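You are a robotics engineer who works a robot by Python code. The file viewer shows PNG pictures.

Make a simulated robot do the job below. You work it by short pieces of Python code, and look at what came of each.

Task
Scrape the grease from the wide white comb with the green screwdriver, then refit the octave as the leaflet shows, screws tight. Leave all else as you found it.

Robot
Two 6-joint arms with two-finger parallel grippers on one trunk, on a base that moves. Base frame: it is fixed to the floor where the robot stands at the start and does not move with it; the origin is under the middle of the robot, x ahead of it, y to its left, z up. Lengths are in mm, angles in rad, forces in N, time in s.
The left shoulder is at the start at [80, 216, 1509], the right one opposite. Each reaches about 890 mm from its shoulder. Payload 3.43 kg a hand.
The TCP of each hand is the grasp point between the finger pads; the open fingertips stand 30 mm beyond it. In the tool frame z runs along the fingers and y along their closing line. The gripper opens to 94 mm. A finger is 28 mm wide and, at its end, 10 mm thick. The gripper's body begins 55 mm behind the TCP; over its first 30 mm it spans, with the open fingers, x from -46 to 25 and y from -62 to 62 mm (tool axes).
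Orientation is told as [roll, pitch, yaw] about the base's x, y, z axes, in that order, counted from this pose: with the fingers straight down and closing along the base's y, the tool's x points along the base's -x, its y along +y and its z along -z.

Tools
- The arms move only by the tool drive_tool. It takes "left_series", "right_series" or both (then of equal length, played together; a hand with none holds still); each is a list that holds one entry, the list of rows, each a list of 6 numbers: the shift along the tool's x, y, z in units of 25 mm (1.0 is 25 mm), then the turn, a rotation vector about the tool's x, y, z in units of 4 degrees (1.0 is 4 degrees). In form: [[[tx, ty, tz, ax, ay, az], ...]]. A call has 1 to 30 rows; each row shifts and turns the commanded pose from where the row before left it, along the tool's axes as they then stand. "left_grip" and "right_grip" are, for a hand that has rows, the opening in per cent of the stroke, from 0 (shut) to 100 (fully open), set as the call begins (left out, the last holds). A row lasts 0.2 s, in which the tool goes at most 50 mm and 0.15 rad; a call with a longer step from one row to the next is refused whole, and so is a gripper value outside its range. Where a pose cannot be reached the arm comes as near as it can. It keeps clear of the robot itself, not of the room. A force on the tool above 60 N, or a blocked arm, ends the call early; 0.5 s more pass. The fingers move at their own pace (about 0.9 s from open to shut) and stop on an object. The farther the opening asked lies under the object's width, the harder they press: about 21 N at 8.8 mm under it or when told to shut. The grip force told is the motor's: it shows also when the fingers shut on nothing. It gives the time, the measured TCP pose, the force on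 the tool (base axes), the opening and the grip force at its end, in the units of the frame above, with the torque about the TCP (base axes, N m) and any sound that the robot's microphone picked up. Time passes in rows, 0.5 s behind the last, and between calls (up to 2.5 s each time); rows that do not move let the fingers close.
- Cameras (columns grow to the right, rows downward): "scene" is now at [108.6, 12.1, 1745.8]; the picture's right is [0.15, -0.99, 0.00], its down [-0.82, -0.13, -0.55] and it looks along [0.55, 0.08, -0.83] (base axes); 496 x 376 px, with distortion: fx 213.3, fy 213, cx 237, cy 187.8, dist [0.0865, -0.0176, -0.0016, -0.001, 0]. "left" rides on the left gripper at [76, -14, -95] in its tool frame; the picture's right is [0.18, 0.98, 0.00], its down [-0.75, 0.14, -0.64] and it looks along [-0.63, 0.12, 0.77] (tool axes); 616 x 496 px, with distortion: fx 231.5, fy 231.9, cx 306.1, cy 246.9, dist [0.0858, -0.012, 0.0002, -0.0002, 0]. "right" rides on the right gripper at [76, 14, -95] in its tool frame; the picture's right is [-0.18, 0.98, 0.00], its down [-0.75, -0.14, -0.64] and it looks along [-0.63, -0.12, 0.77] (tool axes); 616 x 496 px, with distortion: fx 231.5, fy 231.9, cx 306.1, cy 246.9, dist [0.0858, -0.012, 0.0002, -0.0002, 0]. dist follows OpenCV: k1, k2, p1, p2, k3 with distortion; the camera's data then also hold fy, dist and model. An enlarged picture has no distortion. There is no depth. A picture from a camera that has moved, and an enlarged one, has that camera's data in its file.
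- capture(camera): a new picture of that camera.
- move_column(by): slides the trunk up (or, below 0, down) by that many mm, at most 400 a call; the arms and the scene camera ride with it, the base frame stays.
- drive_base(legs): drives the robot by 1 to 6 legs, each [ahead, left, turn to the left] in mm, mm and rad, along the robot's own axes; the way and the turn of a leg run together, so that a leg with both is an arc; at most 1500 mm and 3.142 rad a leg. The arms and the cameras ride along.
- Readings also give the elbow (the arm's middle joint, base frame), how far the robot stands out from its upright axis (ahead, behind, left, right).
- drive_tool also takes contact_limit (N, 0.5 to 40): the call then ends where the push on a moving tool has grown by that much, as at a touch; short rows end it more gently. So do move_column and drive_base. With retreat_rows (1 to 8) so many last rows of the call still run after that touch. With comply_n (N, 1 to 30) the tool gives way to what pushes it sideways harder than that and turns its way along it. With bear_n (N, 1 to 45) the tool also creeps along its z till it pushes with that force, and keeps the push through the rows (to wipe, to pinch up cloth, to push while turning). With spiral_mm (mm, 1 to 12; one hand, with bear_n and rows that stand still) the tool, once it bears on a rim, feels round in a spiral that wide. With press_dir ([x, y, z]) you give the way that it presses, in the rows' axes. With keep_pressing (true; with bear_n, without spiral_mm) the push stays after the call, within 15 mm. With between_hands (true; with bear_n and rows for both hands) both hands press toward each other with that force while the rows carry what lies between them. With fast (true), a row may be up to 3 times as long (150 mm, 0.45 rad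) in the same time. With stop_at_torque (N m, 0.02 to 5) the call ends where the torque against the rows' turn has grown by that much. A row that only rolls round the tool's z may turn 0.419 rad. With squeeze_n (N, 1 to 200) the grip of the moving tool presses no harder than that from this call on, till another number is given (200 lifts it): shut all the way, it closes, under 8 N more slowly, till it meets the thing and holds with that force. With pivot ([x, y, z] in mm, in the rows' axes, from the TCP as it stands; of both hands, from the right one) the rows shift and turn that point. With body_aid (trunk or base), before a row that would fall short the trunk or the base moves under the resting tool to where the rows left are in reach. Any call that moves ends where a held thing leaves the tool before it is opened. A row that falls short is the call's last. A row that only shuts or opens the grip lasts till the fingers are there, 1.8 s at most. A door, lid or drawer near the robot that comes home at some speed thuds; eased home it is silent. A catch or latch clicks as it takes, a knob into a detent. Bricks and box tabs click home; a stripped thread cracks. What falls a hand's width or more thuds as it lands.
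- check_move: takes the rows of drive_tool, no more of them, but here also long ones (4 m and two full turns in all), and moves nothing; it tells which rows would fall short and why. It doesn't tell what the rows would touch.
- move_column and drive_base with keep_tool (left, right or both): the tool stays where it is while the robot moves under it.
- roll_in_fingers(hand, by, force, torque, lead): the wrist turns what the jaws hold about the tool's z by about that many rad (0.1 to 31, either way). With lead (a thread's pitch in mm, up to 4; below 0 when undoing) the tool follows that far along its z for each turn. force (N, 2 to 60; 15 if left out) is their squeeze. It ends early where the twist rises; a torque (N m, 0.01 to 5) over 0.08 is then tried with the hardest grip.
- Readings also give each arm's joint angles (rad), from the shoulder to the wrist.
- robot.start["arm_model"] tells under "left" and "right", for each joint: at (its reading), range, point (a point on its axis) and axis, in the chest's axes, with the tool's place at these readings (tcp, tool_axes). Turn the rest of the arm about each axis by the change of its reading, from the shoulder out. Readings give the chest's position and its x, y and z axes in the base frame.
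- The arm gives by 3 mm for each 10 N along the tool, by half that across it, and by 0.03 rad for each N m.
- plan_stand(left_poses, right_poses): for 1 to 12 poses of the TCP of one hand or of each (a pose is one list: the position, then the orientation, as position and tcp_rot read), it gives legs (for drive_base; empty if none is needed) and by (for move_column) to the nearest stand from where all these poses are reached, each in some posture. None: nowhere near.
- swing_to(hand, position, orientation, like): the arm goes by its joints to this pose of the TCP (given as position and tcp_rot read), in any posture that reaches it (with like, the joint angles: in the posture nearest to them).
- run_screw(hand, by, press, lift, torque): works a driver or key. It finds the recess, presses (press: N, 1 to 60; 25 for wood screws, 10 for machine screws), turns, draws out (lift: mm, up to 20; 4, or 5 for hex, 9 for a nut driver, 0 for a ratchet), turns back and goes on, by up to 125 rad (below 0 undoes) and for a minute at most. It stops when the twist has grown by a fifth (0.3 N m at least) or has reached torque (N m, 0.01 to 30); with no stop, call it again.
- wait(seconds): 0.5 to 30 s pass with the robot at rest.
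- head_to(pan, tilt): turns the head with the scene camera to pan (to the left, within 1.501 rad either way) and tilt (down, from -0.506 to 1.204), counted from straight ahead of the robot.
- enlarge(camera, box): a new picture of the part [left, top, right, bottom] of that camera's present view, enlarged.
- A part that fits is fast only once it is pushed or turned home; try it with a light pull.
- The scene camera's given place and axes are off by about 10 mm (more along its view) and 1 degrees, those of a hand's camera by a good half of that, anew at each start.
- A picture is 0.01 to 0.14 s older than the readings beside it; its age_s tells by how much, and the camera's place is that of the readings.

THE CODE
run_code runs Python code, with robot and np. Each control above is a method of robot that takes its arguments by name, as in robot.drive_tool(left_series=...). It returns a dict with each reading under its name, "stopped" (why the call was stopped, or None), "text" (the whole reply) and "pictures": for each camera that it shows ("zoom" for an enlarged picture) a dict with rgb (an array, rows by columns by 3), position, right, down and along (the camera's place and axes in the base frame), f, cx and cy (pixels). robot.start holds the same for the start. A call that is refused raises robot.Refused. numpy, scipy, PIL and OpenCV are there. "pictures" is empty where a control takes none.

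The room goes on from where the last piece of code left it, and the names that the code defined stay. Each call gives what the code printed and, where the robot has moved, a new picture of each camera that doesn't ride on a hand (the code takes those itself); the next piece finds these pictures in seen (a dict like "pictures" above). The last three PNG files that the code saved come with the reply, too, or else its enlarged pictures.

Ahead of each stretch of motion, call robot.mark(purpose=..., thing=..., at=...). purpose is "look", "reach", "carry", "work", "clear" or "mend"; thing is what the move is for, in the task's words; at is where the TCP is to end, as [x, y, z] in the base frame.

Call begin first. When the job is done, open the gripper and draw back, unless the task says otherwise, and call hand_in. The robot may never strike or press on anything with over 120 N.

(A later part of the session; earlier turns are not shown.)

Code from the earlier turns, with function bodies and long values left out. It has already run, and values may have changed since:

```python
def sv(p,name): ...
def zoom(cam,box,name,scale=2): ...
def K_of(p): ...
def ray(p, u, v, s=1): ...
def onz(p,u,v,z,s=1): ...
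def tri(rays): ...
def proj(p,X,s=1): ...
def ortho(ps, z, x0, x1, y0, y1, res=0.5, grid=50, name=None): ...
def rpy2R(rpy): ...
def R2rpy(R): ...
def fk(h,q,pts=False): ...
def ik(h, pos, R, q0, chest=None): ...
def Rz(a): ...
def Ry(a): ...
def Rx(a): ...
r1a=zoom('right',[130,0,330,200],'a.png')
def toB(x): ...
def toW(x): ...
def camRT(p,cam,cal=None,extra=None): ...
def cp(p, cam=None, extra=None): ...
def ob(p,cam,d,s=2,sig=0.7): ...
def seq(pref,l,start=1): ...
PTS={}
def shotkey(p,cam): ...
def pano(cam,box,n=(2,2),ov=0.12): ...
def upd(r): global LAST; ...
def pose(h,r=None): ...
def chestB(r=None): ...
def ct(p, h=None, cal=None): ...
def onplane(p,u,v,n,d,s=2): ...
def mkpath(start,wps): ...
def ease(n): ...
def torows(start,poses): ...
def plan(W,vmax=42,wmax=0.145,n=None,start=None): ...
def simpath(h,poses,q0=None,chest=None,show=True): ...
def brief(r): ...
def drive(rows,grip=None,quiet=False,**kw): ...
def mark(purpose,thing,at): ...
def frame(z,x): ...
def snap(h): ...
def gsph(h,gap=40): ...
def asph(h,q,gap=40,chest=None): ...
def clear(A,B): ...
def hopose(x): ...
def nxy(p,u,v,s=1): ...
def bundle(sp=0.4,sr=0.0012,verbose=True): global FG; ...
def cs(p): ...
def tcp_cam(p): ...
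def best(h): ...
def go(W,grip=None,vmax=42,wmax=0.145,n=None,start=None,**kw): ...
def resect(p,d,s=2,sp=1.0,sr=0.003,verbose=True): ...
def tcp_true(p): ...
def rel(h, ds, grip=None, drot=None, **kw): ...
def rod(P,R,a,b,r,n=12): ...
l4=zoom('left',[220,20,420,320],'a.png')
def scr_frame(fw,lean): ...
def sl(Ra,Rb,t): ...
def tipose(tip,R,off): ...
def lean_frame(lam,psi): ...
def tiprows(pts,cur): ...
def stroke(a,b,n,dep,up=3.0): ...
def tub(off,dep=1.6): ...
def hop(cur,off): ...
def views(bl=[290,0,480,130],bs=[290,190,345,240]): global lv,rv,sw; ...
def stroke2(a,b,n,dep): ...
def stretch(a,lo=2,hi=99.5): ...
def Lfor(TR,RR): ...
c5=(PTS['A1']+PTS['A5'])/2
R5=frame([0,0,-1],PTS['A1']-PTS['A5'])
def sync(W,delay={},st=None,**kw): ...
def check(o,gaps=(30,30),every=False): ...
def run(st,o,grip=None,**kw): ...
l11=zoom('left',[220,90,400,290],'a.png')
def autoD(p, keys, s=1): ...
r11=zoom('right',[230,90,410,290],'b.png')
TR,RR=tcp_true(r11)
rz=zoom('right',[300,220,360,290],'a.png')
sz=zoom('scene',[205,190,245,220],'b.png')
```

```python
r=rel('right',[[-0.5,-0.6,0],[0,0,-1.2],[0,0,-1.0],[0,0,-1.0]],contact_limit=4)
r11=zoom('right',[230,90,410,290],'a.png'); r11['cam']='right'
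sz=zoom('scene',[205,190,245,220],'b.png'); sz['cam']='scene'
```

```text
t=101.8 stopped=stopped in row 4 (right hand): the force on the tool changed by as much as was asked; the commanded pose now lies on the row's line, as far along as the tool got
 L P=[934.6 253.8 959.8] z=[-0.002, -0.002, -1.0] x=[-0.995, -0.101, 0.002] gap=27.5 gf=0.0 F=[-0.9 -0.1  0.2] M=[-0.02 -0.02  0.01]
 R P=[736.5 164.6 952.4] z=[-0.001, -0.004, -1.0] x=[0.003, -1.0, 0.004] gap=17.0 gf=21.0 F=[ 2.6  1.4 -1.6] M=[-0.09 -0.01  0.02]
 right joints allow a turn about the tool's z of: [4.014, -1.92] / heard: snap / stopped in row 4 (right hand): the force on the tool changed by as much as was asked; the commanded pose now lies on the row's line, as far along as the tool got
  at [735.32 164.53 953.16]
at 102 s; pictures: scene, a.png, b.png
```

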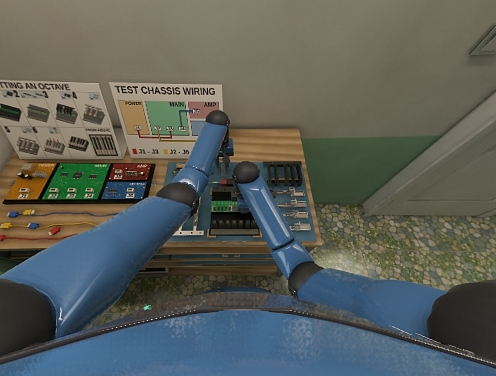

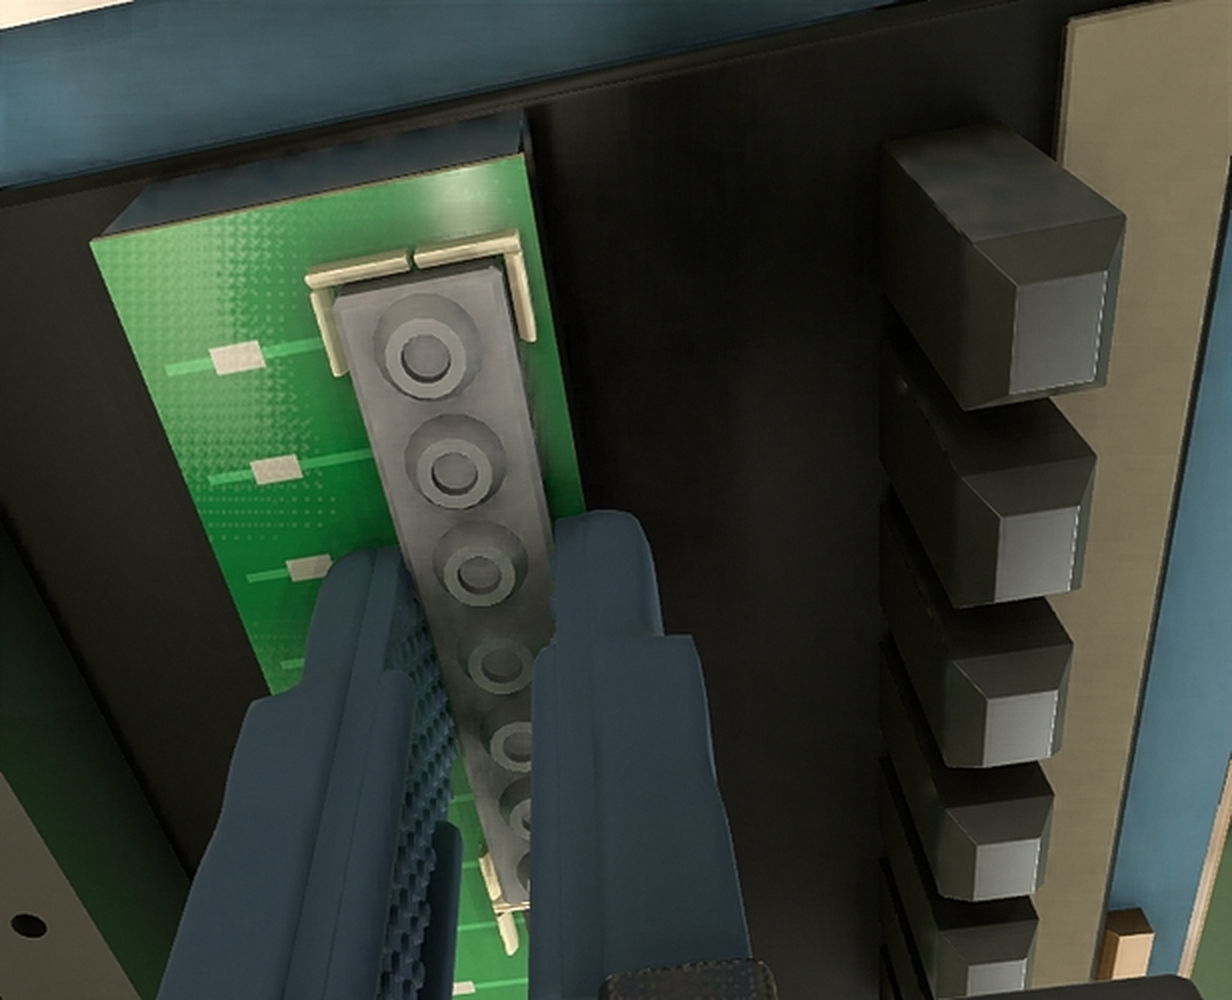

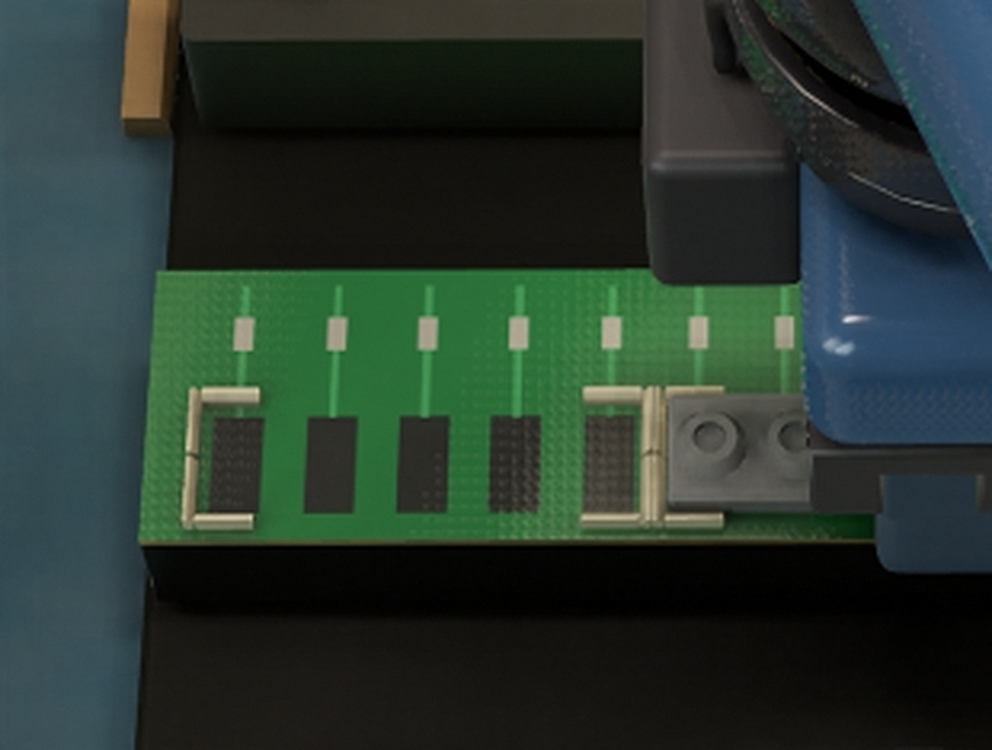

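```python
A_=[((764,326),(803,321)),((621,361),(659,355)),((419,408),(454,401)),((293,439),(325,432)),((168,469),(199,462))]
B_=[((406,377),(412,389)),((385,310),(391,321)),((357,219),(362,229)),((338,164),(342,173)),((319,111),(323,119))]
for a,b in zip(A_,B_): print([np.round(tri([ray(cs(r1a),*a[i],2),ray(cs(l4),*b[i],2)])[0],1) for i in(0,1)])
print(PTS['K1'],PTS['K3'],PTS['K5'])
resect(l11,seq('A',[(609,317),(589,419),(571,511),(555,593),(540,667)]))
TL,RL_=tcp_true(l11); print(TL,RL_[:,0],c5,R5[:,0])
ortho([cs(r1a)],937,835,975,-95,90,res=0.16,grid=10,name='a.png')
sb=zoom('scene',[262,160,312,198],'b.png'); sb['cam']='scene'
```

```text
[array([852.6,  54.1, 939.8]), array([852.4,  61.8, 942.7])]
[array([852.7,  25.7, 940.1]), array([852.2,  33.8, 943.1])]
[array([852.5, -15.8, 939.6]), array([852.1,  -7.5, 942.6])]
[array([852.9, -42.8, 939.4]), array([852.5, -34.7, 942.2])]
[array([853.4, -70.4, 939. ]), array([852.9, -61.8, 942. ])]
[955.87  67.36 916.  ] [956.43  -3.01 915.61] [956.7  -72.95 915.46]
resect [-0.52 -0.08 -0.45] [-0.19 -0.77 -0.34] res [ 0.08  0.17 -0.26 -0.21  0.21 -0.72 -0.2   0.02  0.07  0.79]
[932.78 254.04 959.62] [-0.99 -0.1  -0.  ] [932.93 254.   900.32] [-1.  -0.1  0. ]
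at 102 s; pictures: a.png, b.png
```

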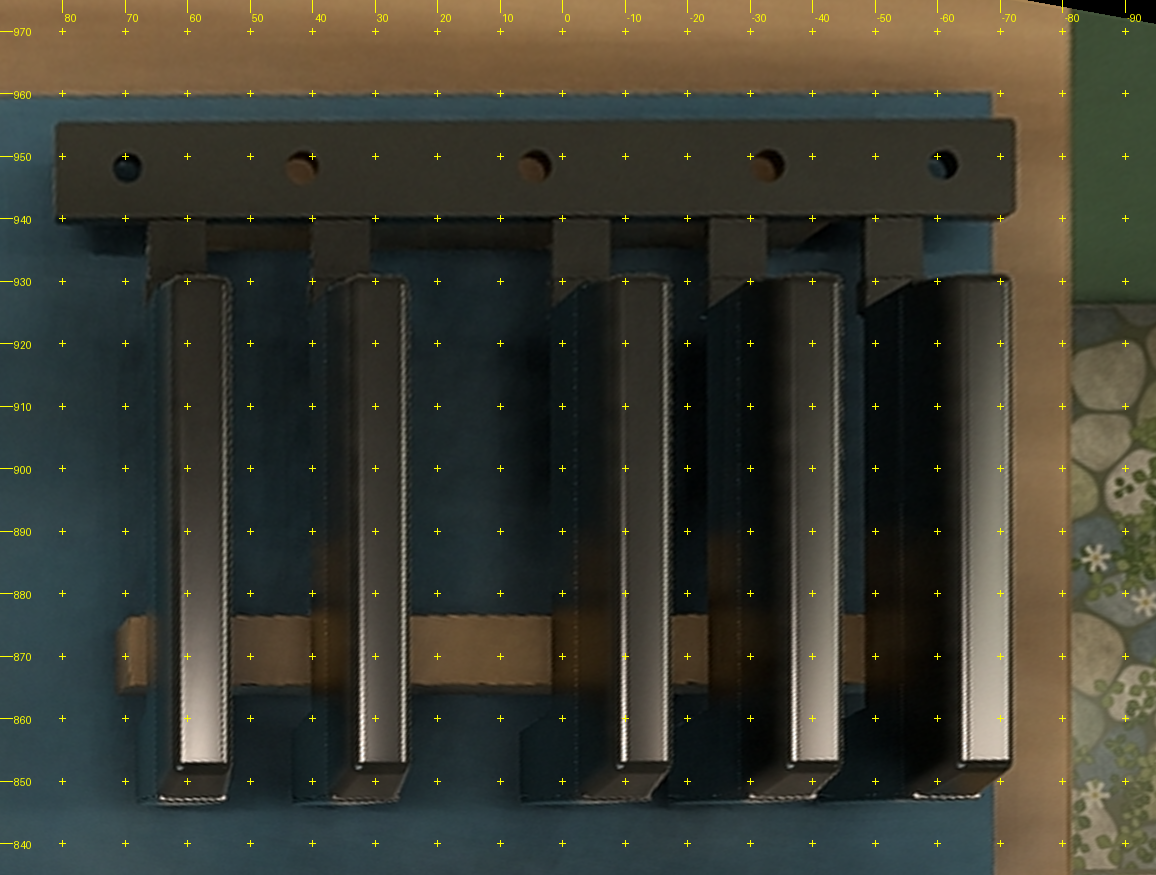

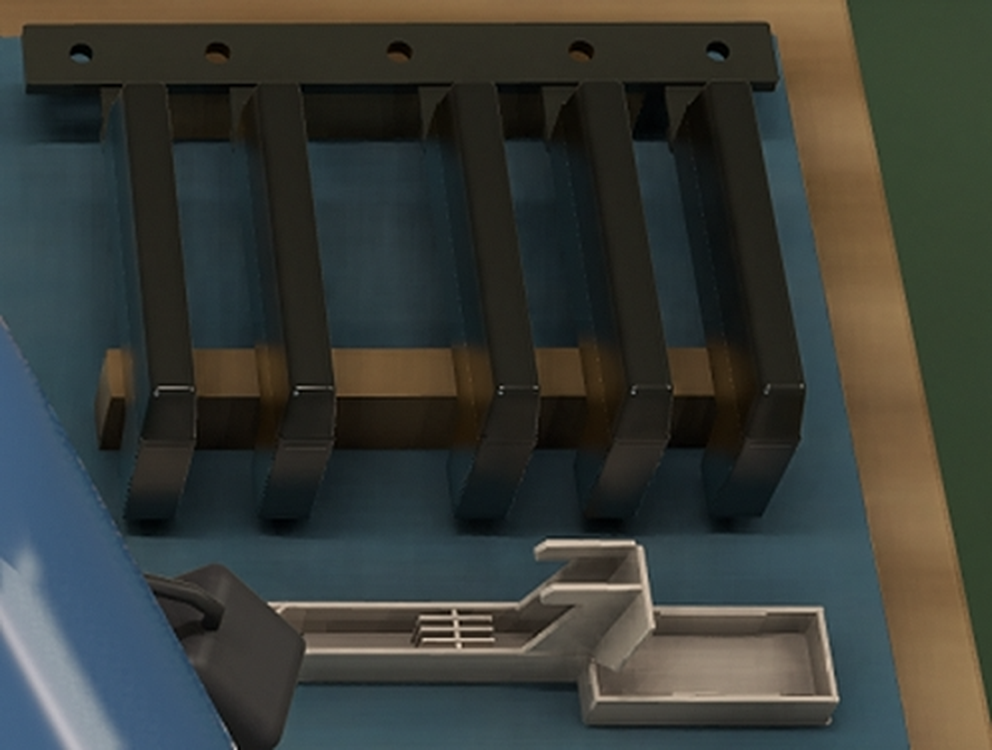

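```python
Rk=frame([0,0,-1],[-1,-0.006,0])
TR,RR=best('right')
W={'right':[(TR+[0,0,22],RR),(np.array([775,120,992.]),sl(RR,Rk,0.35)),(np.array([880,0,992.]),Rk),(np.array([897,-11.7,982.]),Rk)],'left':[(np.array([c5[0],c5[1],935.]),R5),(np.array([c5[0],c5[1],922.8]),R5)]}
st,o=sync(W,delay={'right':2,'left':4},st={'left':(TL,RL_),'right':(TR,RR)},left=dict(vmax=8))
_=check(o)
mark('reach','short contact strip',o['left'][-1][0])
r=run(st,o,grip={'right':24})
r12=zoom('right',[150,80,480,330],'b.png'); r12['cam']='right'
l12=zoom('left',[220,90,400,290],'a.png'); l12['cam']='left'
```

```text
left rows 17 worst 0.0 max dq 0.04 end [-0.25  0.74  0.    0.7  -0.   -1.44  0.35] | min [-0.25  0.71  0.    0.7  -0.   -1.58  0.35] max [-0.25  0.74  0.    0.88  0.   -1.44  0.36]
right rows 17 worst 0.0 max dq 0.1 end [-0.04  0.51  0.    1.29  0.   -1.8   0.03] | min [-0.49  0.18  0.    1.29 -0.   -1.98 -1.08] max [-0.04  0.51  0.    1.76  0.   -1.8   0.04]
clear [36, 36, 36, 37, 36, 41, 55, 66, 69, 69, 73, 84, 100, 110, 121, 130, 136]
t=106.4 stopped=None
 L P=[933.7 253.1 922.8] z=[-0.003, -0.002, -1.0] x=[-0.996, -0.091, 0.003] gap=27.5 gf=0.2 F=[-0.2  0.4  0.1] M=[ 0.    0.02 -0.01]
 R P=[894.9 -12.6 981.7] z=[-0.004, -0.0, -1.0] x=[-1.0, -0.009, 0.004] gap=23.8 gf=0.0 F=[-0.1  0.  -0.9] M=[-0.05  0.    0.  ]
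 left joints allow a turn about the tool's z of: [3.316, -2.618] / right joints allow a turn about the tool's z of: [2.967, -2.967]
  at right [895.35 -11.95 981.49] err [-1.65 -0.25 -0.51] [0.002, 0.003, 0.002]
  at left [933.31 253.39 923.  ] err [ 0.39 -0.61  0.2 ] [-0.003, 0.002, -0.004]
at 106 s; pictures: scene, b.png, a.png
```

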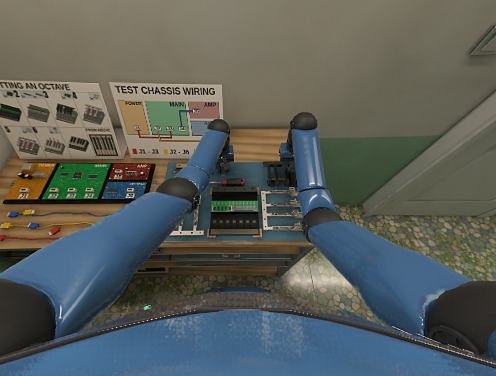

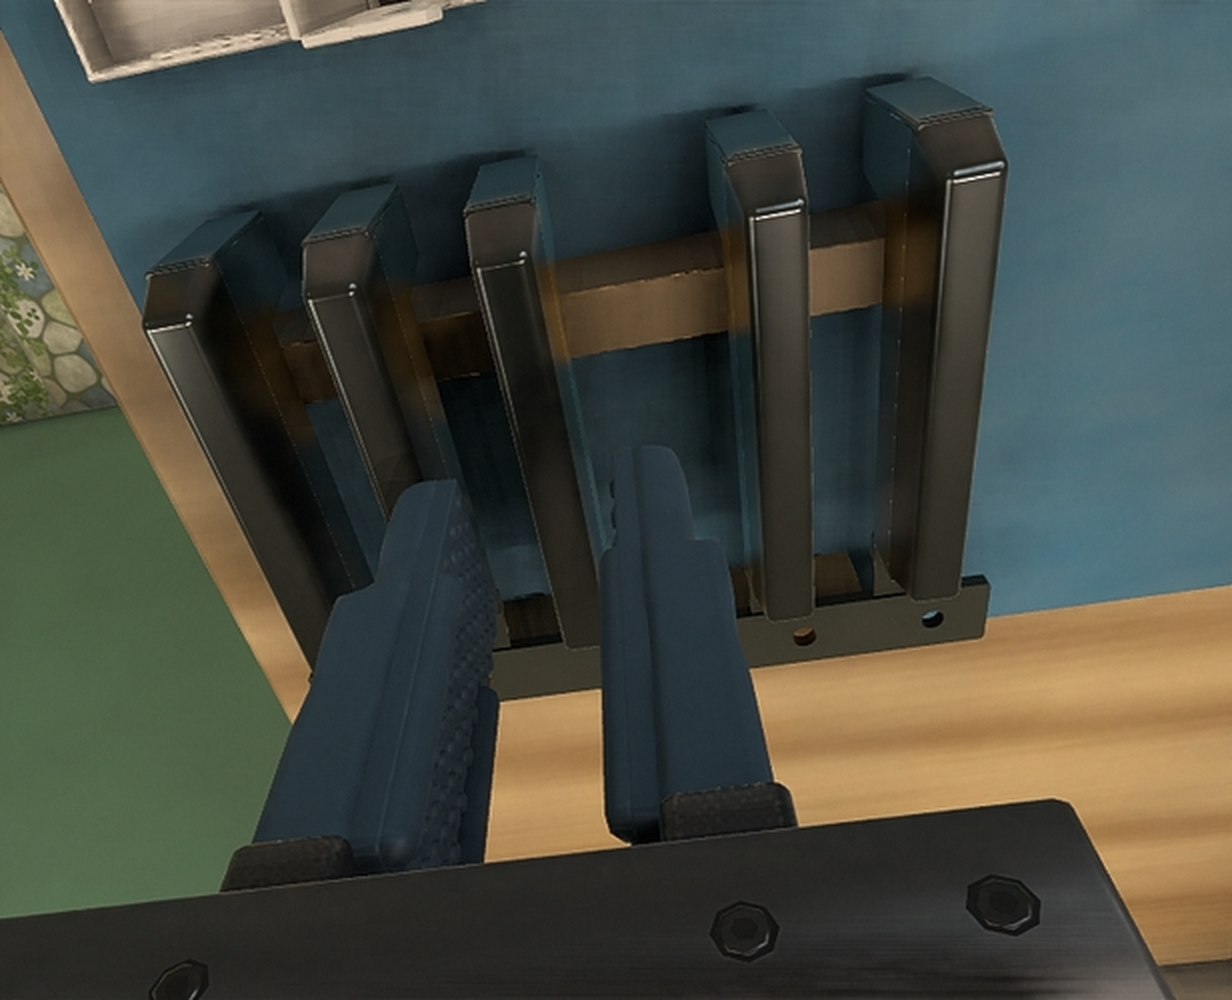

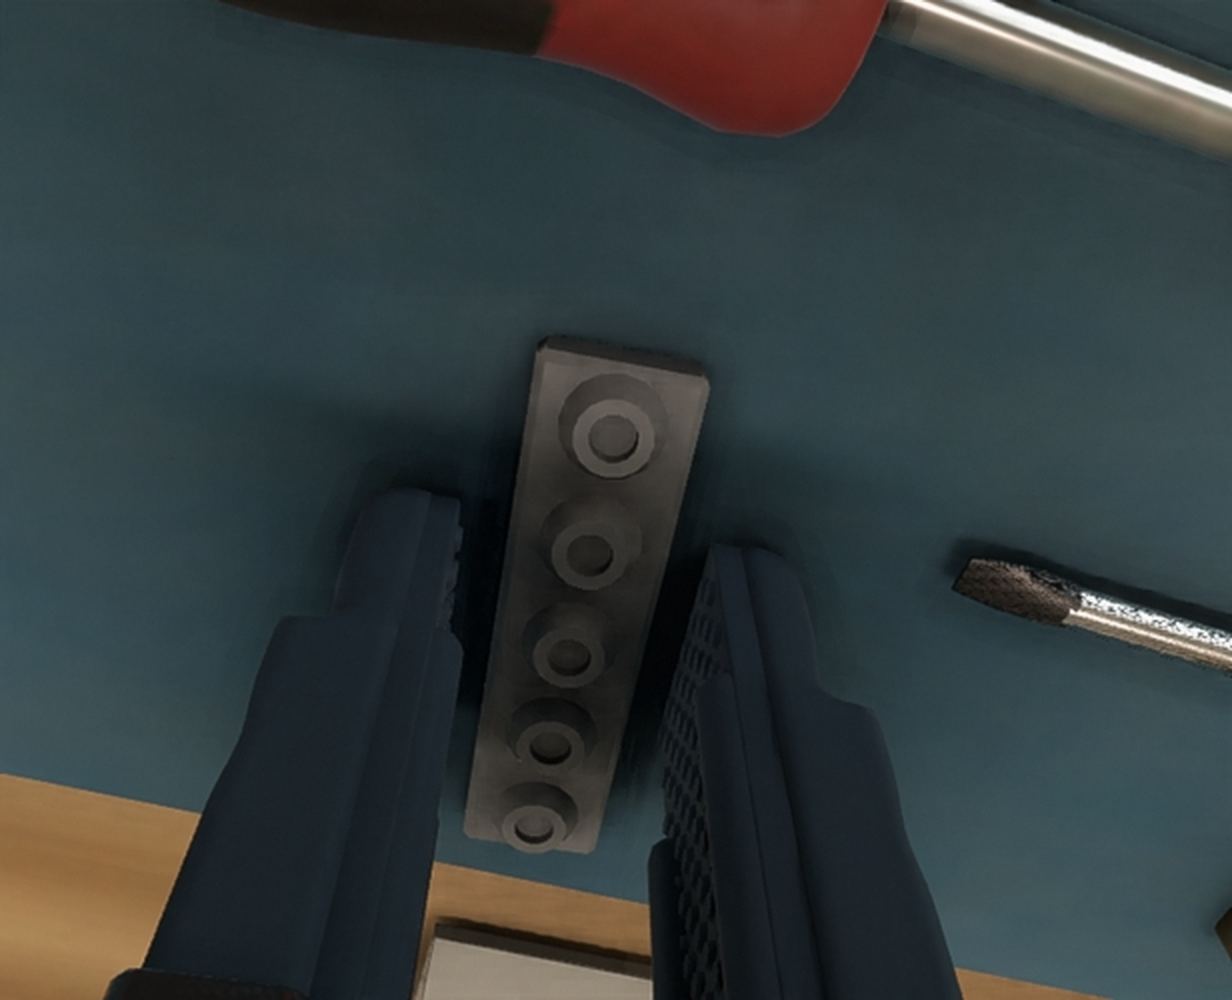

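```python
resect(l12,seq('A',[(614,437),(589,553),(568,654),(550,743),(533,823)]))
TL,RL_=tcp_true(l12); print(TL)
r=drive({'left':[[0.]*6]*4,'right':[[0.]*6]*4},grip={'left':0,'right':17})
l12=zoom('left',[220,90,400,290],'a.png'); l12['cam']='left'
ob(r12,'right',{'K1':(932,619),'K2':(805,636),'k1a':(949,181),'k1b':(1003,172),'k2a':(751,218),'k2b':(802,210),'k3a':(478,268),'k3b':(526,260),'k4a':(308,299),'k4b':(355,291),'k5a':(147,332),'k5b':(190,323)},sig=1.0)
d={}
for i,a in enumerate(A_): d['k%da'%(i+1)]=a[0]; d['k%db'%(i+1)]=a[1]
ob(r1a,'right',d,sig=1.0)
ob(sb,'scene',{**seq('K',[(81,53),(217,52),(399,51),(581,51),(717,51)]),'k1b':(156,391),'k1a':(192,390),'k2b':(296,390),'k2a':(331,390),'k3b':(499,389),'k3a':(534,389),'k4b':(633,388),'k4a':(668,388),'k5b':(766,388),'k5a':(801,387)},sig=1.0)
sd=bundle(verbose=False)
for k in['K1','K2','K3','K5','k1a','k1b','k3a','k3b','k4a','k4b','k5a','k5b']: print(k,PTS[k])
print(tcp_true(r12))
```

```text
resect [ 0.   -0.03 -0.98] [-0.98  1.41 -2.05] res [-0.78 -0.11 -0.2  -0.66  0.55 -0.36  0.03  0.53  0.58  0.75]
[932.58 253.55 923.9 ]
t=107.8 stopped=None
 L P=[933.8 253.1 922.5] z=[-0.003, -0.002, -1.0] x=[-0.996, -0.091, 0.003] gap=16.8 gf=20.9 F=[-0.6 -0.2 -0.5] M=[ 0.02 -0.04 -0.01]
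 R P=[895.6 -11.2 982.5] z=[-0.004, -0.0, -1.0] x=[-1.0, -0.009, 0.004] gap=16.8 gf=0.1 F=[-0.2  0.4  0.7] M=[0.04 0.   0.02]
 left joints allow a turn about the tool's z of: [3.316, -2.618] / right joints allow a turn about the tool's z of: [2.967, -2.967]
K1 [956.35  67.26 915.4 ]
K2 [956.38  37.37 915.65]
K3 [956.6   -2.78 915.75]
K5 [956.93 -72.81 915.45]
k1a [852.74  54.26 940.72]
k1b [853.05  61.74 940.37]
k3a [852.93 -15.17 940.87]
k3b [853.05  -7.91 940.83]
k4a [853.19 -42.32 940.46]
k4b [853.15 -34.96 940.8 ]
k5a [853.43 -69.2  940.86]
k5b [853.37 -62.17 940.67]
(array([895.13, -11.98, 981.42]), array([[-1.  , -0.01, -0.  ],
       [-0.01,  1.  ,  0.  ],
       [ 0.  ,  0.  , -1.  ]]))
at 108 s; pictures: scene, a.png
```

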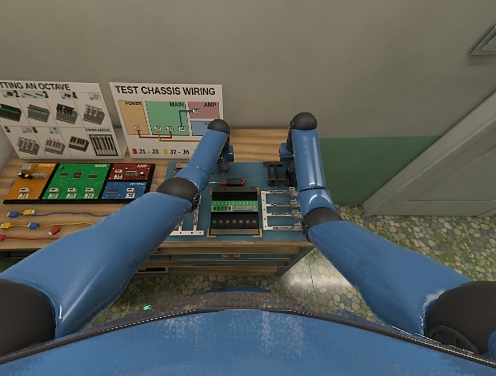

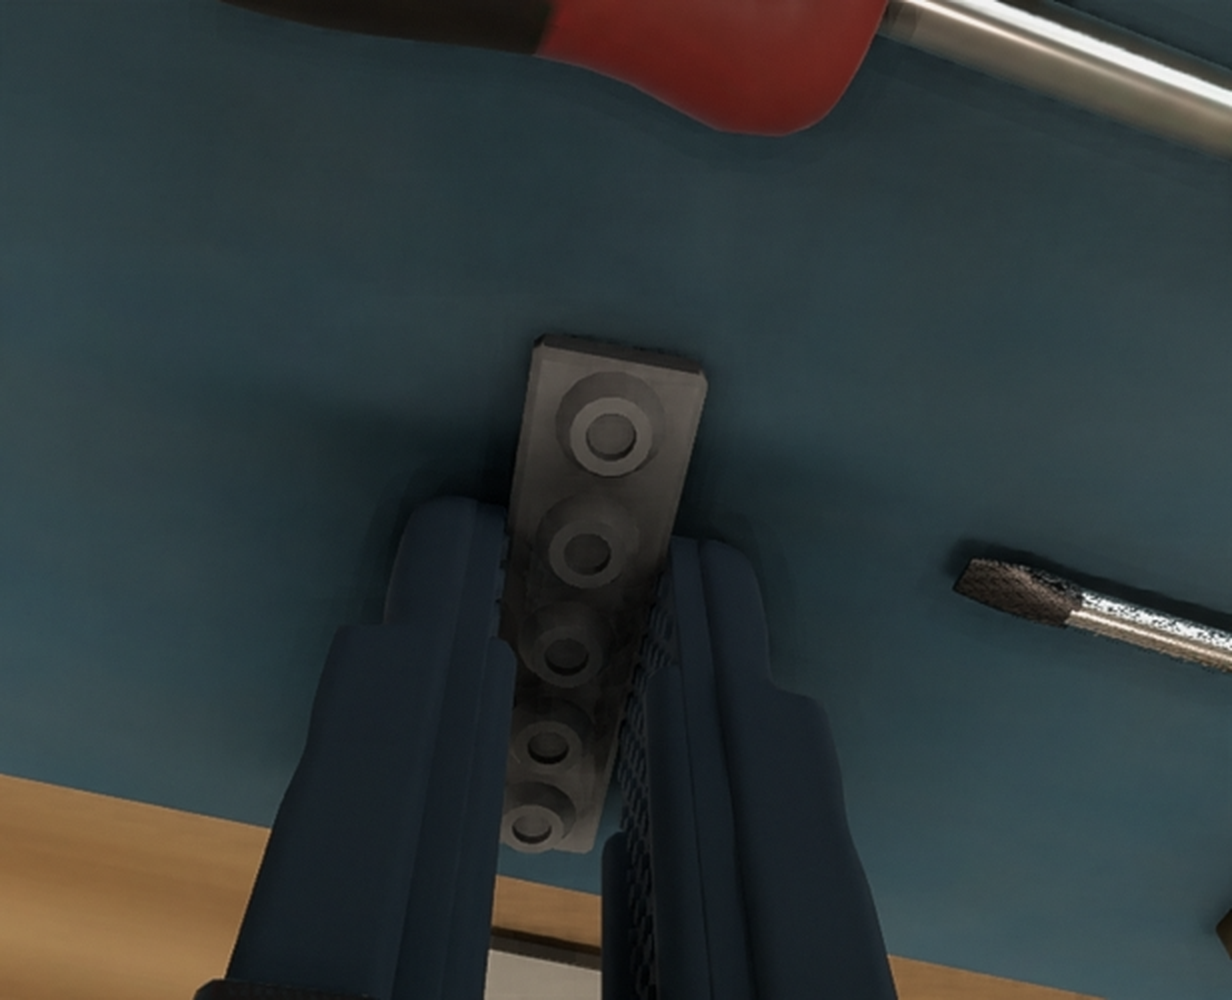

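```python
q=ct(l12); cs5=[(611,436),(587,552),(566,653),(548,743),(531,823)]
for z_ in(21.5,22.5,23.5):
    ds=np.array([onplane(q,*c,[0,0,1],z_) for c in cs5]); print(z_,np.linalg.norm(ds[0]-ds[4]),ds[2],ds[0]-ds[4])
print(np.linalg.norm(PTS['A1']-PTS['A5']))
ds=np.array([onplane(q,*c,[0,0,1],22.8) for c in cs5]); s5_L=ds[2].copy()
Rs5=frame([0,0,-1],[-0.004,1,0]); seat5=np.array([734.8,248.7,922.1])
hov5=seat5+[0,0,8.5+7]-Rs5@s5_L; print(hov5)
TL,RL_=best('left'); TR,RR=tcp_true(r12)
Rk=frame([0,0,-1],[-1,-0.004,0]); gk=np.array([897,-11.4,951.])
W={'left':[(TL+[0,0,25],RL_),(np.array([895,254,984.]),sl(RL_,Rs5,0.25)),(np.array([800,250,988.]),sl(RL_,Rs5,0.8)),(hov5+[0,0,14],Rs5),(hov5,Rs5)],'right':[(gk+[0,0,22],Rk),(gk,Rk)]}
st,o=sync(W,delay={'right':8},st={'left':(TL,RL_),'right':(TR,RR)},right=dict(vmax=6))
_=check(o)
```

```text
21.5 52.877688218630894 [ 1.14 -0.13 21.5 ] [52.88  0.1   0.  ]
22.5 53.33831722356473 [ 0.49 -0.04 22.5 ] [53.34  0.1   0.  ]
23.5 53.79894622849857 [-0.16  0.04 23.5 ] [53.8  0.1  0. ]
54.13490647891317
[734.82 248.41 960.4 ]
left rows 16 worst 0.0 max dq 0.14 end [-0.39  0.13  0.    1.78  0.   -1.91 -1.17] | min [-0.39  0.13  0.    0.75  0.   -1.96 -1.17] max [-0.25  0.74  0.    1.81  0.   -1.48  0.35]
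right rows 16 worst 0.0 max dq 0.02 end [-0.04  0.51  0.    1.19  0.   -1.7   0.03] | min [-0.04  0.51  0.    1.19  0.   -1.8   0.03] max [-0.03  0.51  0.    1.28  0.   -1.7   0.03]
clear [135, 135, 136, 132, 130, 129, 129, 132, 139, 149, 160, 162, 167, 167, 167, 166]
at 108 s; pictures: none, as the robot has not moved
```

```python
s5_L=np.array([-0.2,0.0,23.6]); hov5=seat5+[0,0,8.5+6]-Rs5@s5_L
W['left'][-2:]=[(hov5+[0,0,14],Rs5),(hov5,Rs5)]
st,o=sync(W,delay={'right':8},st={'left':(TL,RL_),'right':(TR,RR)},right=dict(vmax=6))
mark('carry','short contact strip',hov5-[0,0,6])
r=run(st,o)
r13=zoom('right',[150,80,480,330],'b.png'); r13['cam']='right'
l13=zoom('left',[200,90,420,290],'a.png'); l13['cam']='left'
```

```text
t=111.5 stopped=None
 L P=[731.4 247.5 959.3] z=[0.004, -0.004, -1.0] x=[-0.008, 1.0, -0.004] gap=16.8 gf=20.4 F=[ 0.3  0.4 -0.2] M=[ 0.    0.02 -0.02]
 R P=[897.  -11.6 949.6] z=[0.004, 0.001, -1.0] x=[-1.0, -0.001, -0.004] gap=16.8 gf=0.1 F=[0.1 0.4 0.1] M=[0.   0.02 0.  ]
 left joints allow a turn about the tool's z of: [1.745, -4.014] / right joints allow a turn about the tool's z of: [2.967, -2.967]
  at left [732.98 248.03 959.02] err [-1.81 -0.87 -1.18] [-0.003, -0.003, 0.004]
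  at right [898.3  -11.81 949.41] err [ 1.3  -0.41 -1.59] [0.001, -0.005, -0.004]
at 111 s; pictures: scene, b.png, a.png
```

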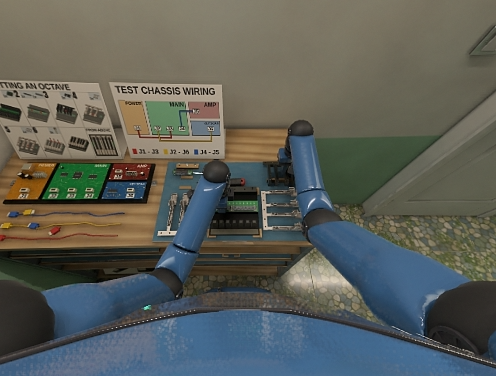

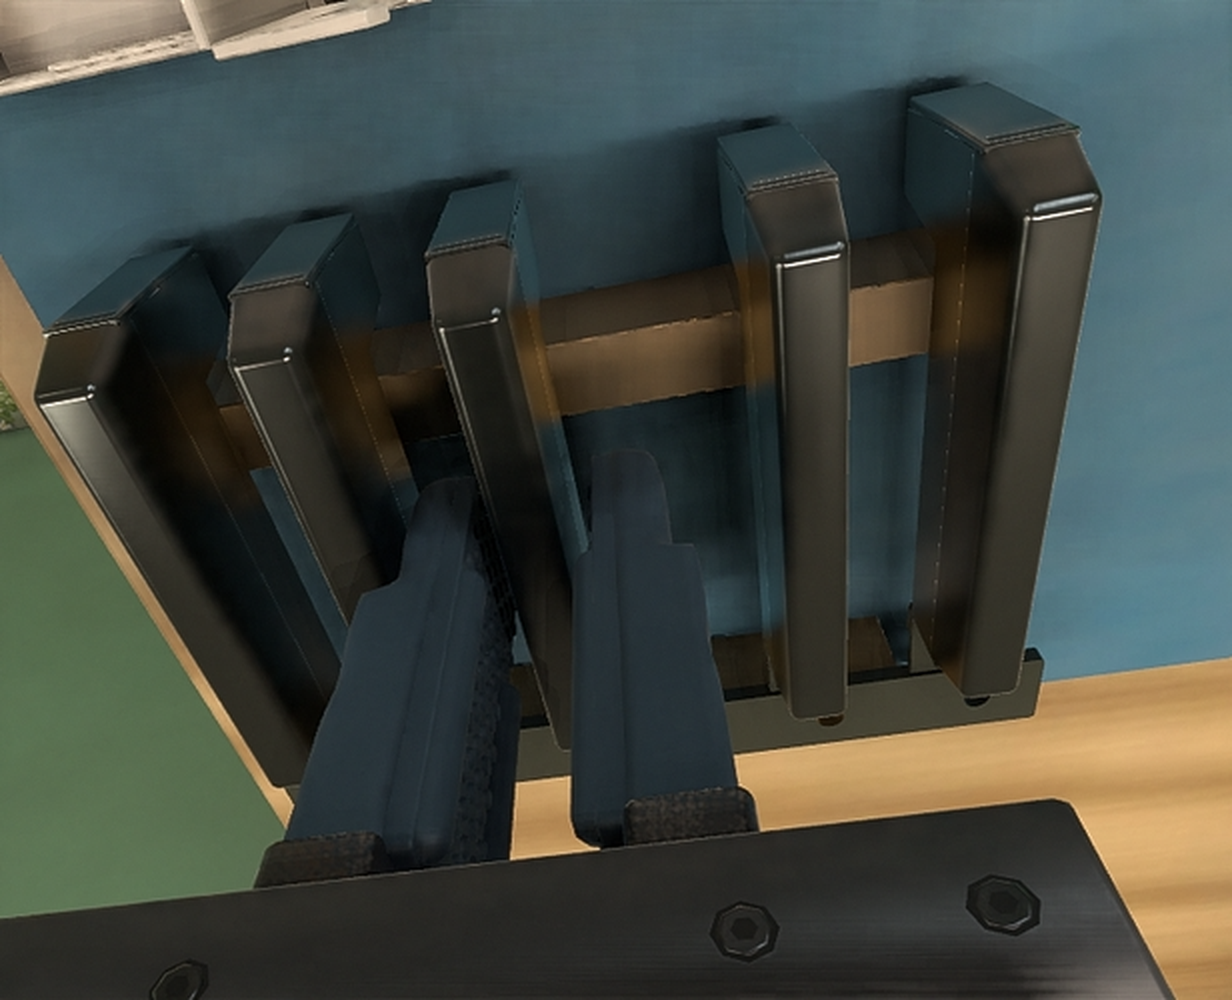

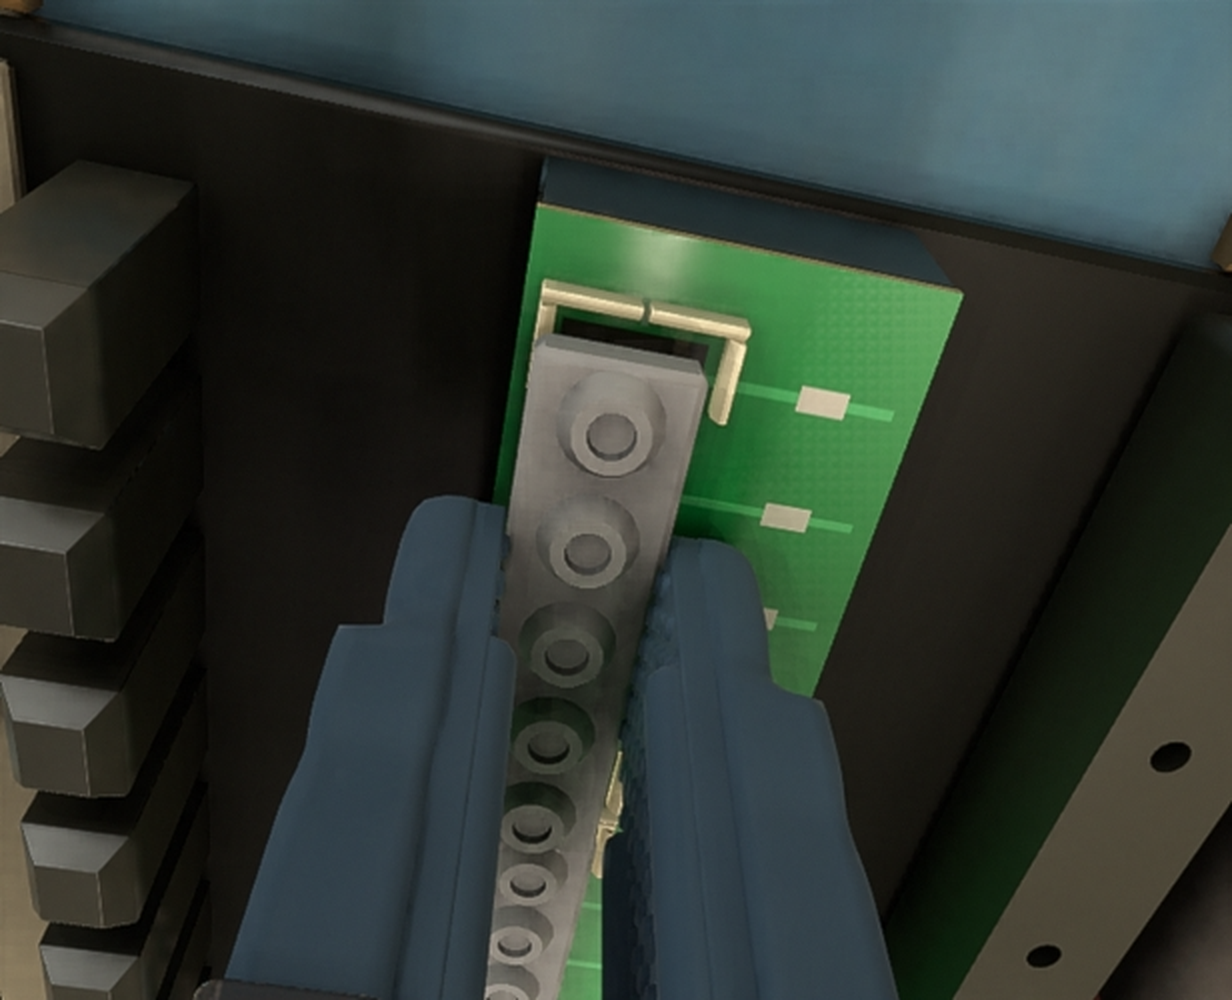

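```python
resect(l13,{'D1':(823,403),'D2':(786,518),'pFL':(537,208),'pBL':(962,295),'H1':(1170,757),'H2':(1043,956),'g3':(53,745),'g4':(66,889)})
TL,RL_=tcp_true(l13); print(TL,RL_[:,0],RL_[:,2])
print('centre',TL+RL_@s5_L,'ends',[TL+RL_@(s5_L+[x,0,8.5]) for x in(33,-33)])
print('gap mark',onz(cs(l13),647,313,925,2),'placed strip',[onz(cs(l13),*c,930.6,2) for c in[(527,884),(514,945)]])
print(onz(cs(l13),546,298,925,2),onz(cs(l13),748,334,925,2))
```

```text
resect [-0.43  0.97 -1.12] [-0.05 -3.04 -7.56] res [-0.15 -0.85 -1.04 -0.66  1.18 -2.78  0.29 -1.   -1.7   1.17 -1.37  1.11
 -0.43  5.3   2.66 -1.23]
[732.87 248.08 960.41] [-0.01  1.   -0.  ] [-0. -0. -1.]
centre [732.78 247.8  936.81] ends [array([732.34, 280.77, 928.2 ]), array([733.15, 214.77, 928.43])]
gap mark [734.53 283.82 925.  ] placed strip [array([735.02, 203.58, 930.6 ]), array([735.16, 190.48, 930.6 ])]
[723.82 283.21 925.  ] [745.58 283.82 925.  ]
at 111 s; pictures: none, as the robot has not moved
```

```python
resect(l13,{'D1':(823,403),'D2':(786,518),'pFL':(537,208),'pBL':(962,295),'H1':(1170,757),'H2':(1043,956)})
TL,RL_=tcp_true(l13); print(TL,RL_[:,0],RL_[:,2])
cen=TL+RL_@s5_L; print('centre',cen)
print('gap mark',onz(cs(l13),647,313,925,2),'placed strip',[onz(cs(l13),*c,930.6,2) for c in[(527,884),(514,945)]])
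d=np.array([734.7,248.7,0])-cen; d[2]=-1.5; dyaw=-(-RL_[0,0]-0.004); print(d,dyaw)
rowL=[float(x) for x in np.r_[RL_.T@d/25,RL_.T@np.array([0,0,dyaw])/np.radians(4)]]
r=drive({'left':[rowL]+[[0.]*6]*2,'right':[[0.]*6]*3},grip={'right':0})
l13=zoom('left',[200,90,420,290],'a.png'); l13['cam']='left'
r13=zoom('right',[150,80,480,330],'b.png'); r13['cam']='right'
```

```text
resect [-1.03  0.36 -0.96] [-1.42 -0.98  0.31] res [-0.07  0.21 -0.61  0.51  0.28 -0.28  0.1  -0.57 -0.4   0.09  0.54  0.29]
[732.48 248.26 959.97] [-0.01  1.   -0.  ] [ 0. -0. -1.]
centre [732.55 247.98 936.37]
gap mark [734.51 284.12 925.  ] placed strip [array([734.58, 204.16, 930.6 ]), array([734.65, 191.11, 930.6 ])]
[ 2.15  0.72 -1.5 ] -0.0035846936524943094
t=112.2 stopped=None
 L P=[736.7 248.  957. ] z=[0.004, -0.002, -1.0] x=[-0.008, 1.0, -0.002] gap=16.8 gf=21.4 F=[-0.8 -0.6 -0.2] M=[-0.01 -0.02  0.01]
 R P=[897.2 -11.6 949.1] z=[0.004, 0.001, -1.0] x=[-1.0, -0.001, -0.004] gap=11.1 gf=20.8 F=[-0.1  0.5  0. ] M=[ 0.01 -0.02 -0.01]
 left joints allow a turn about the tool's z of: [1.745, -4.189] / right joints allow a turn about the tool's z of: [2.967, -2.967]
at 112 s; pictures: scene, a.png, b.png
```

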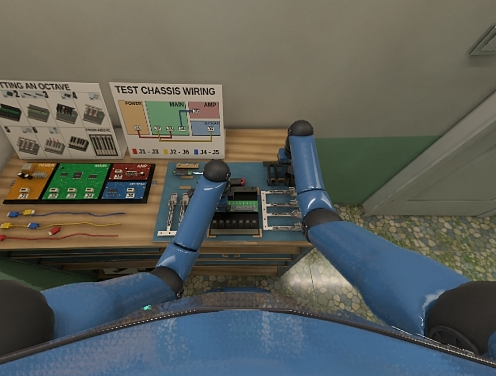

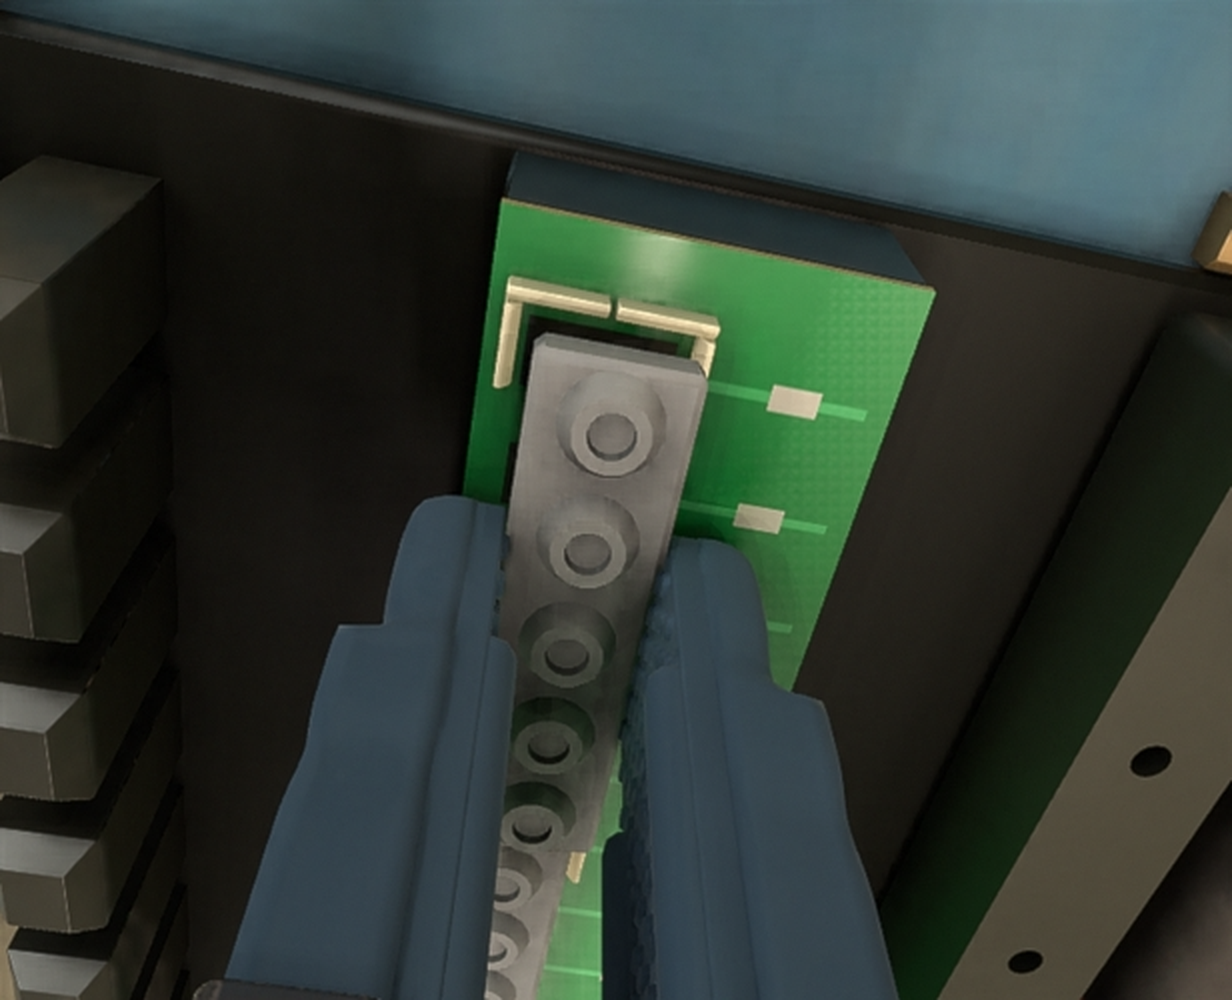

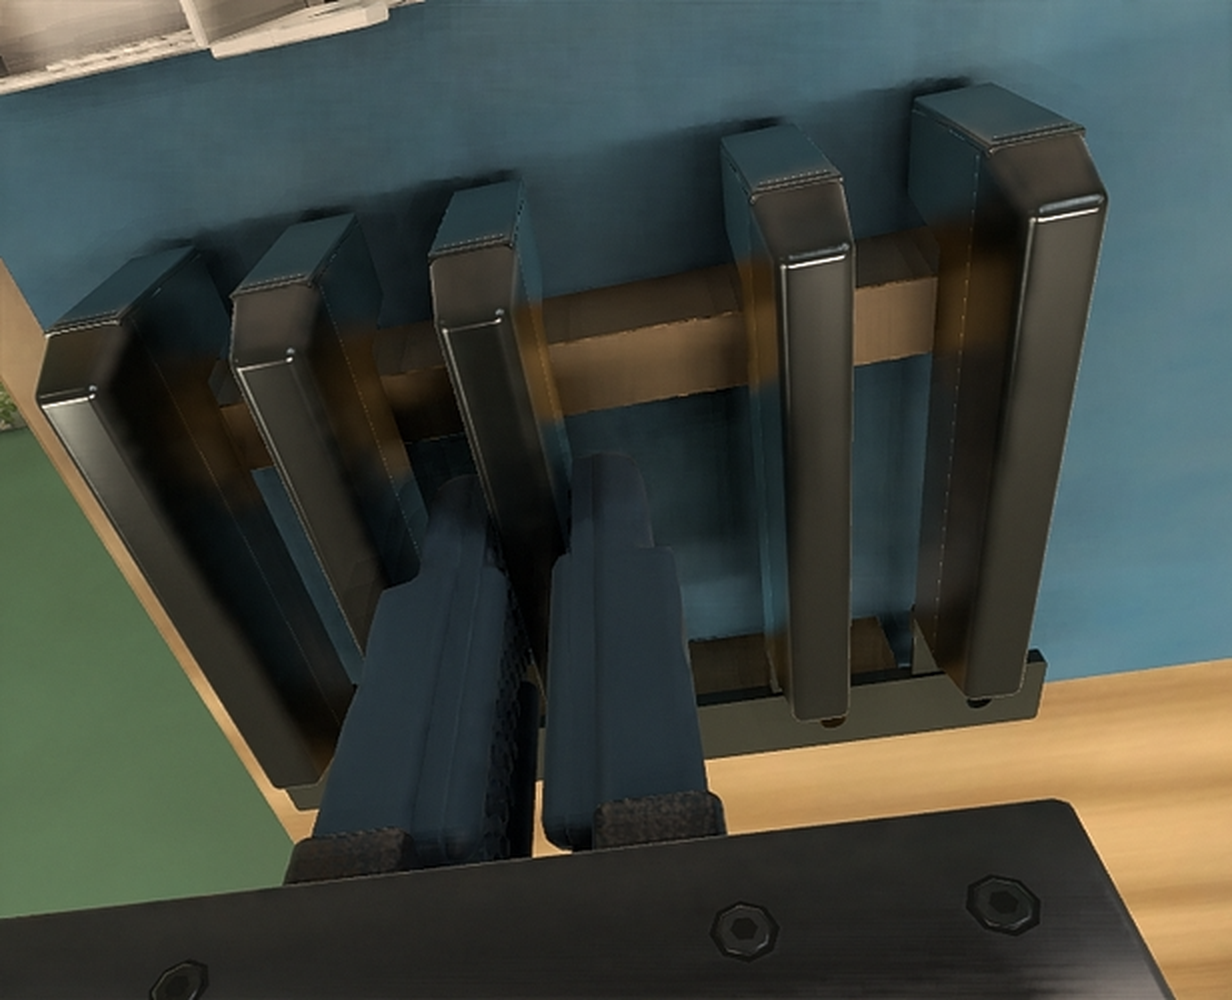

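```python
resect(l13,{'D1':(795,402),'D2':(759,519),'pFL':(500,201),'pBL':(934,292),'H1':(1151,761),'H2':(1025,961)})
TL,RL_=tcp_true(l13); print(TL,RL_[:,0],RL_[:,2],'centre',TL+RL_@s5_L)
l13b=zoom('left',[200,90,420,290],'a.png'); l13b['cam']='left'
print(l13['position'],l13b['position'],l13['age_s'],l13b['age_s'])
print(autoD(l13,['D1','D2']),autoD(l13b,['D1','D2']))
```

```text
resect [0.54 0.59 0.88] [-2.06 -0.17  1.13] res [-0.23 -0.2  -0.69 -0.04  0.77  0.75  0.47 -0.86 -0.68 -0.05  0.25  0.63]
[736.19 247.99 958.03] [-0.01  1.   -0.  ] [ 0. -0. -1.] centre [736.25 247.69 934.43]
[ 630.6  476.8 1052.8] [ 630.6  476.8 1052.8] 0.039 0.039
{'D1': (np.float64(794.0165562913908), np.float64(401.658940397351)), 'D2': (np.float64(758.6087866108786), np.float64(518.223849372385))} {'D1': (np.float64(793.9883720930233), np.float64(401.69601328903656)), 'D2': (np.float64(758.6260504201681), np.float64(518.2731092436975))}
at 112 s; pictures: a.png
```

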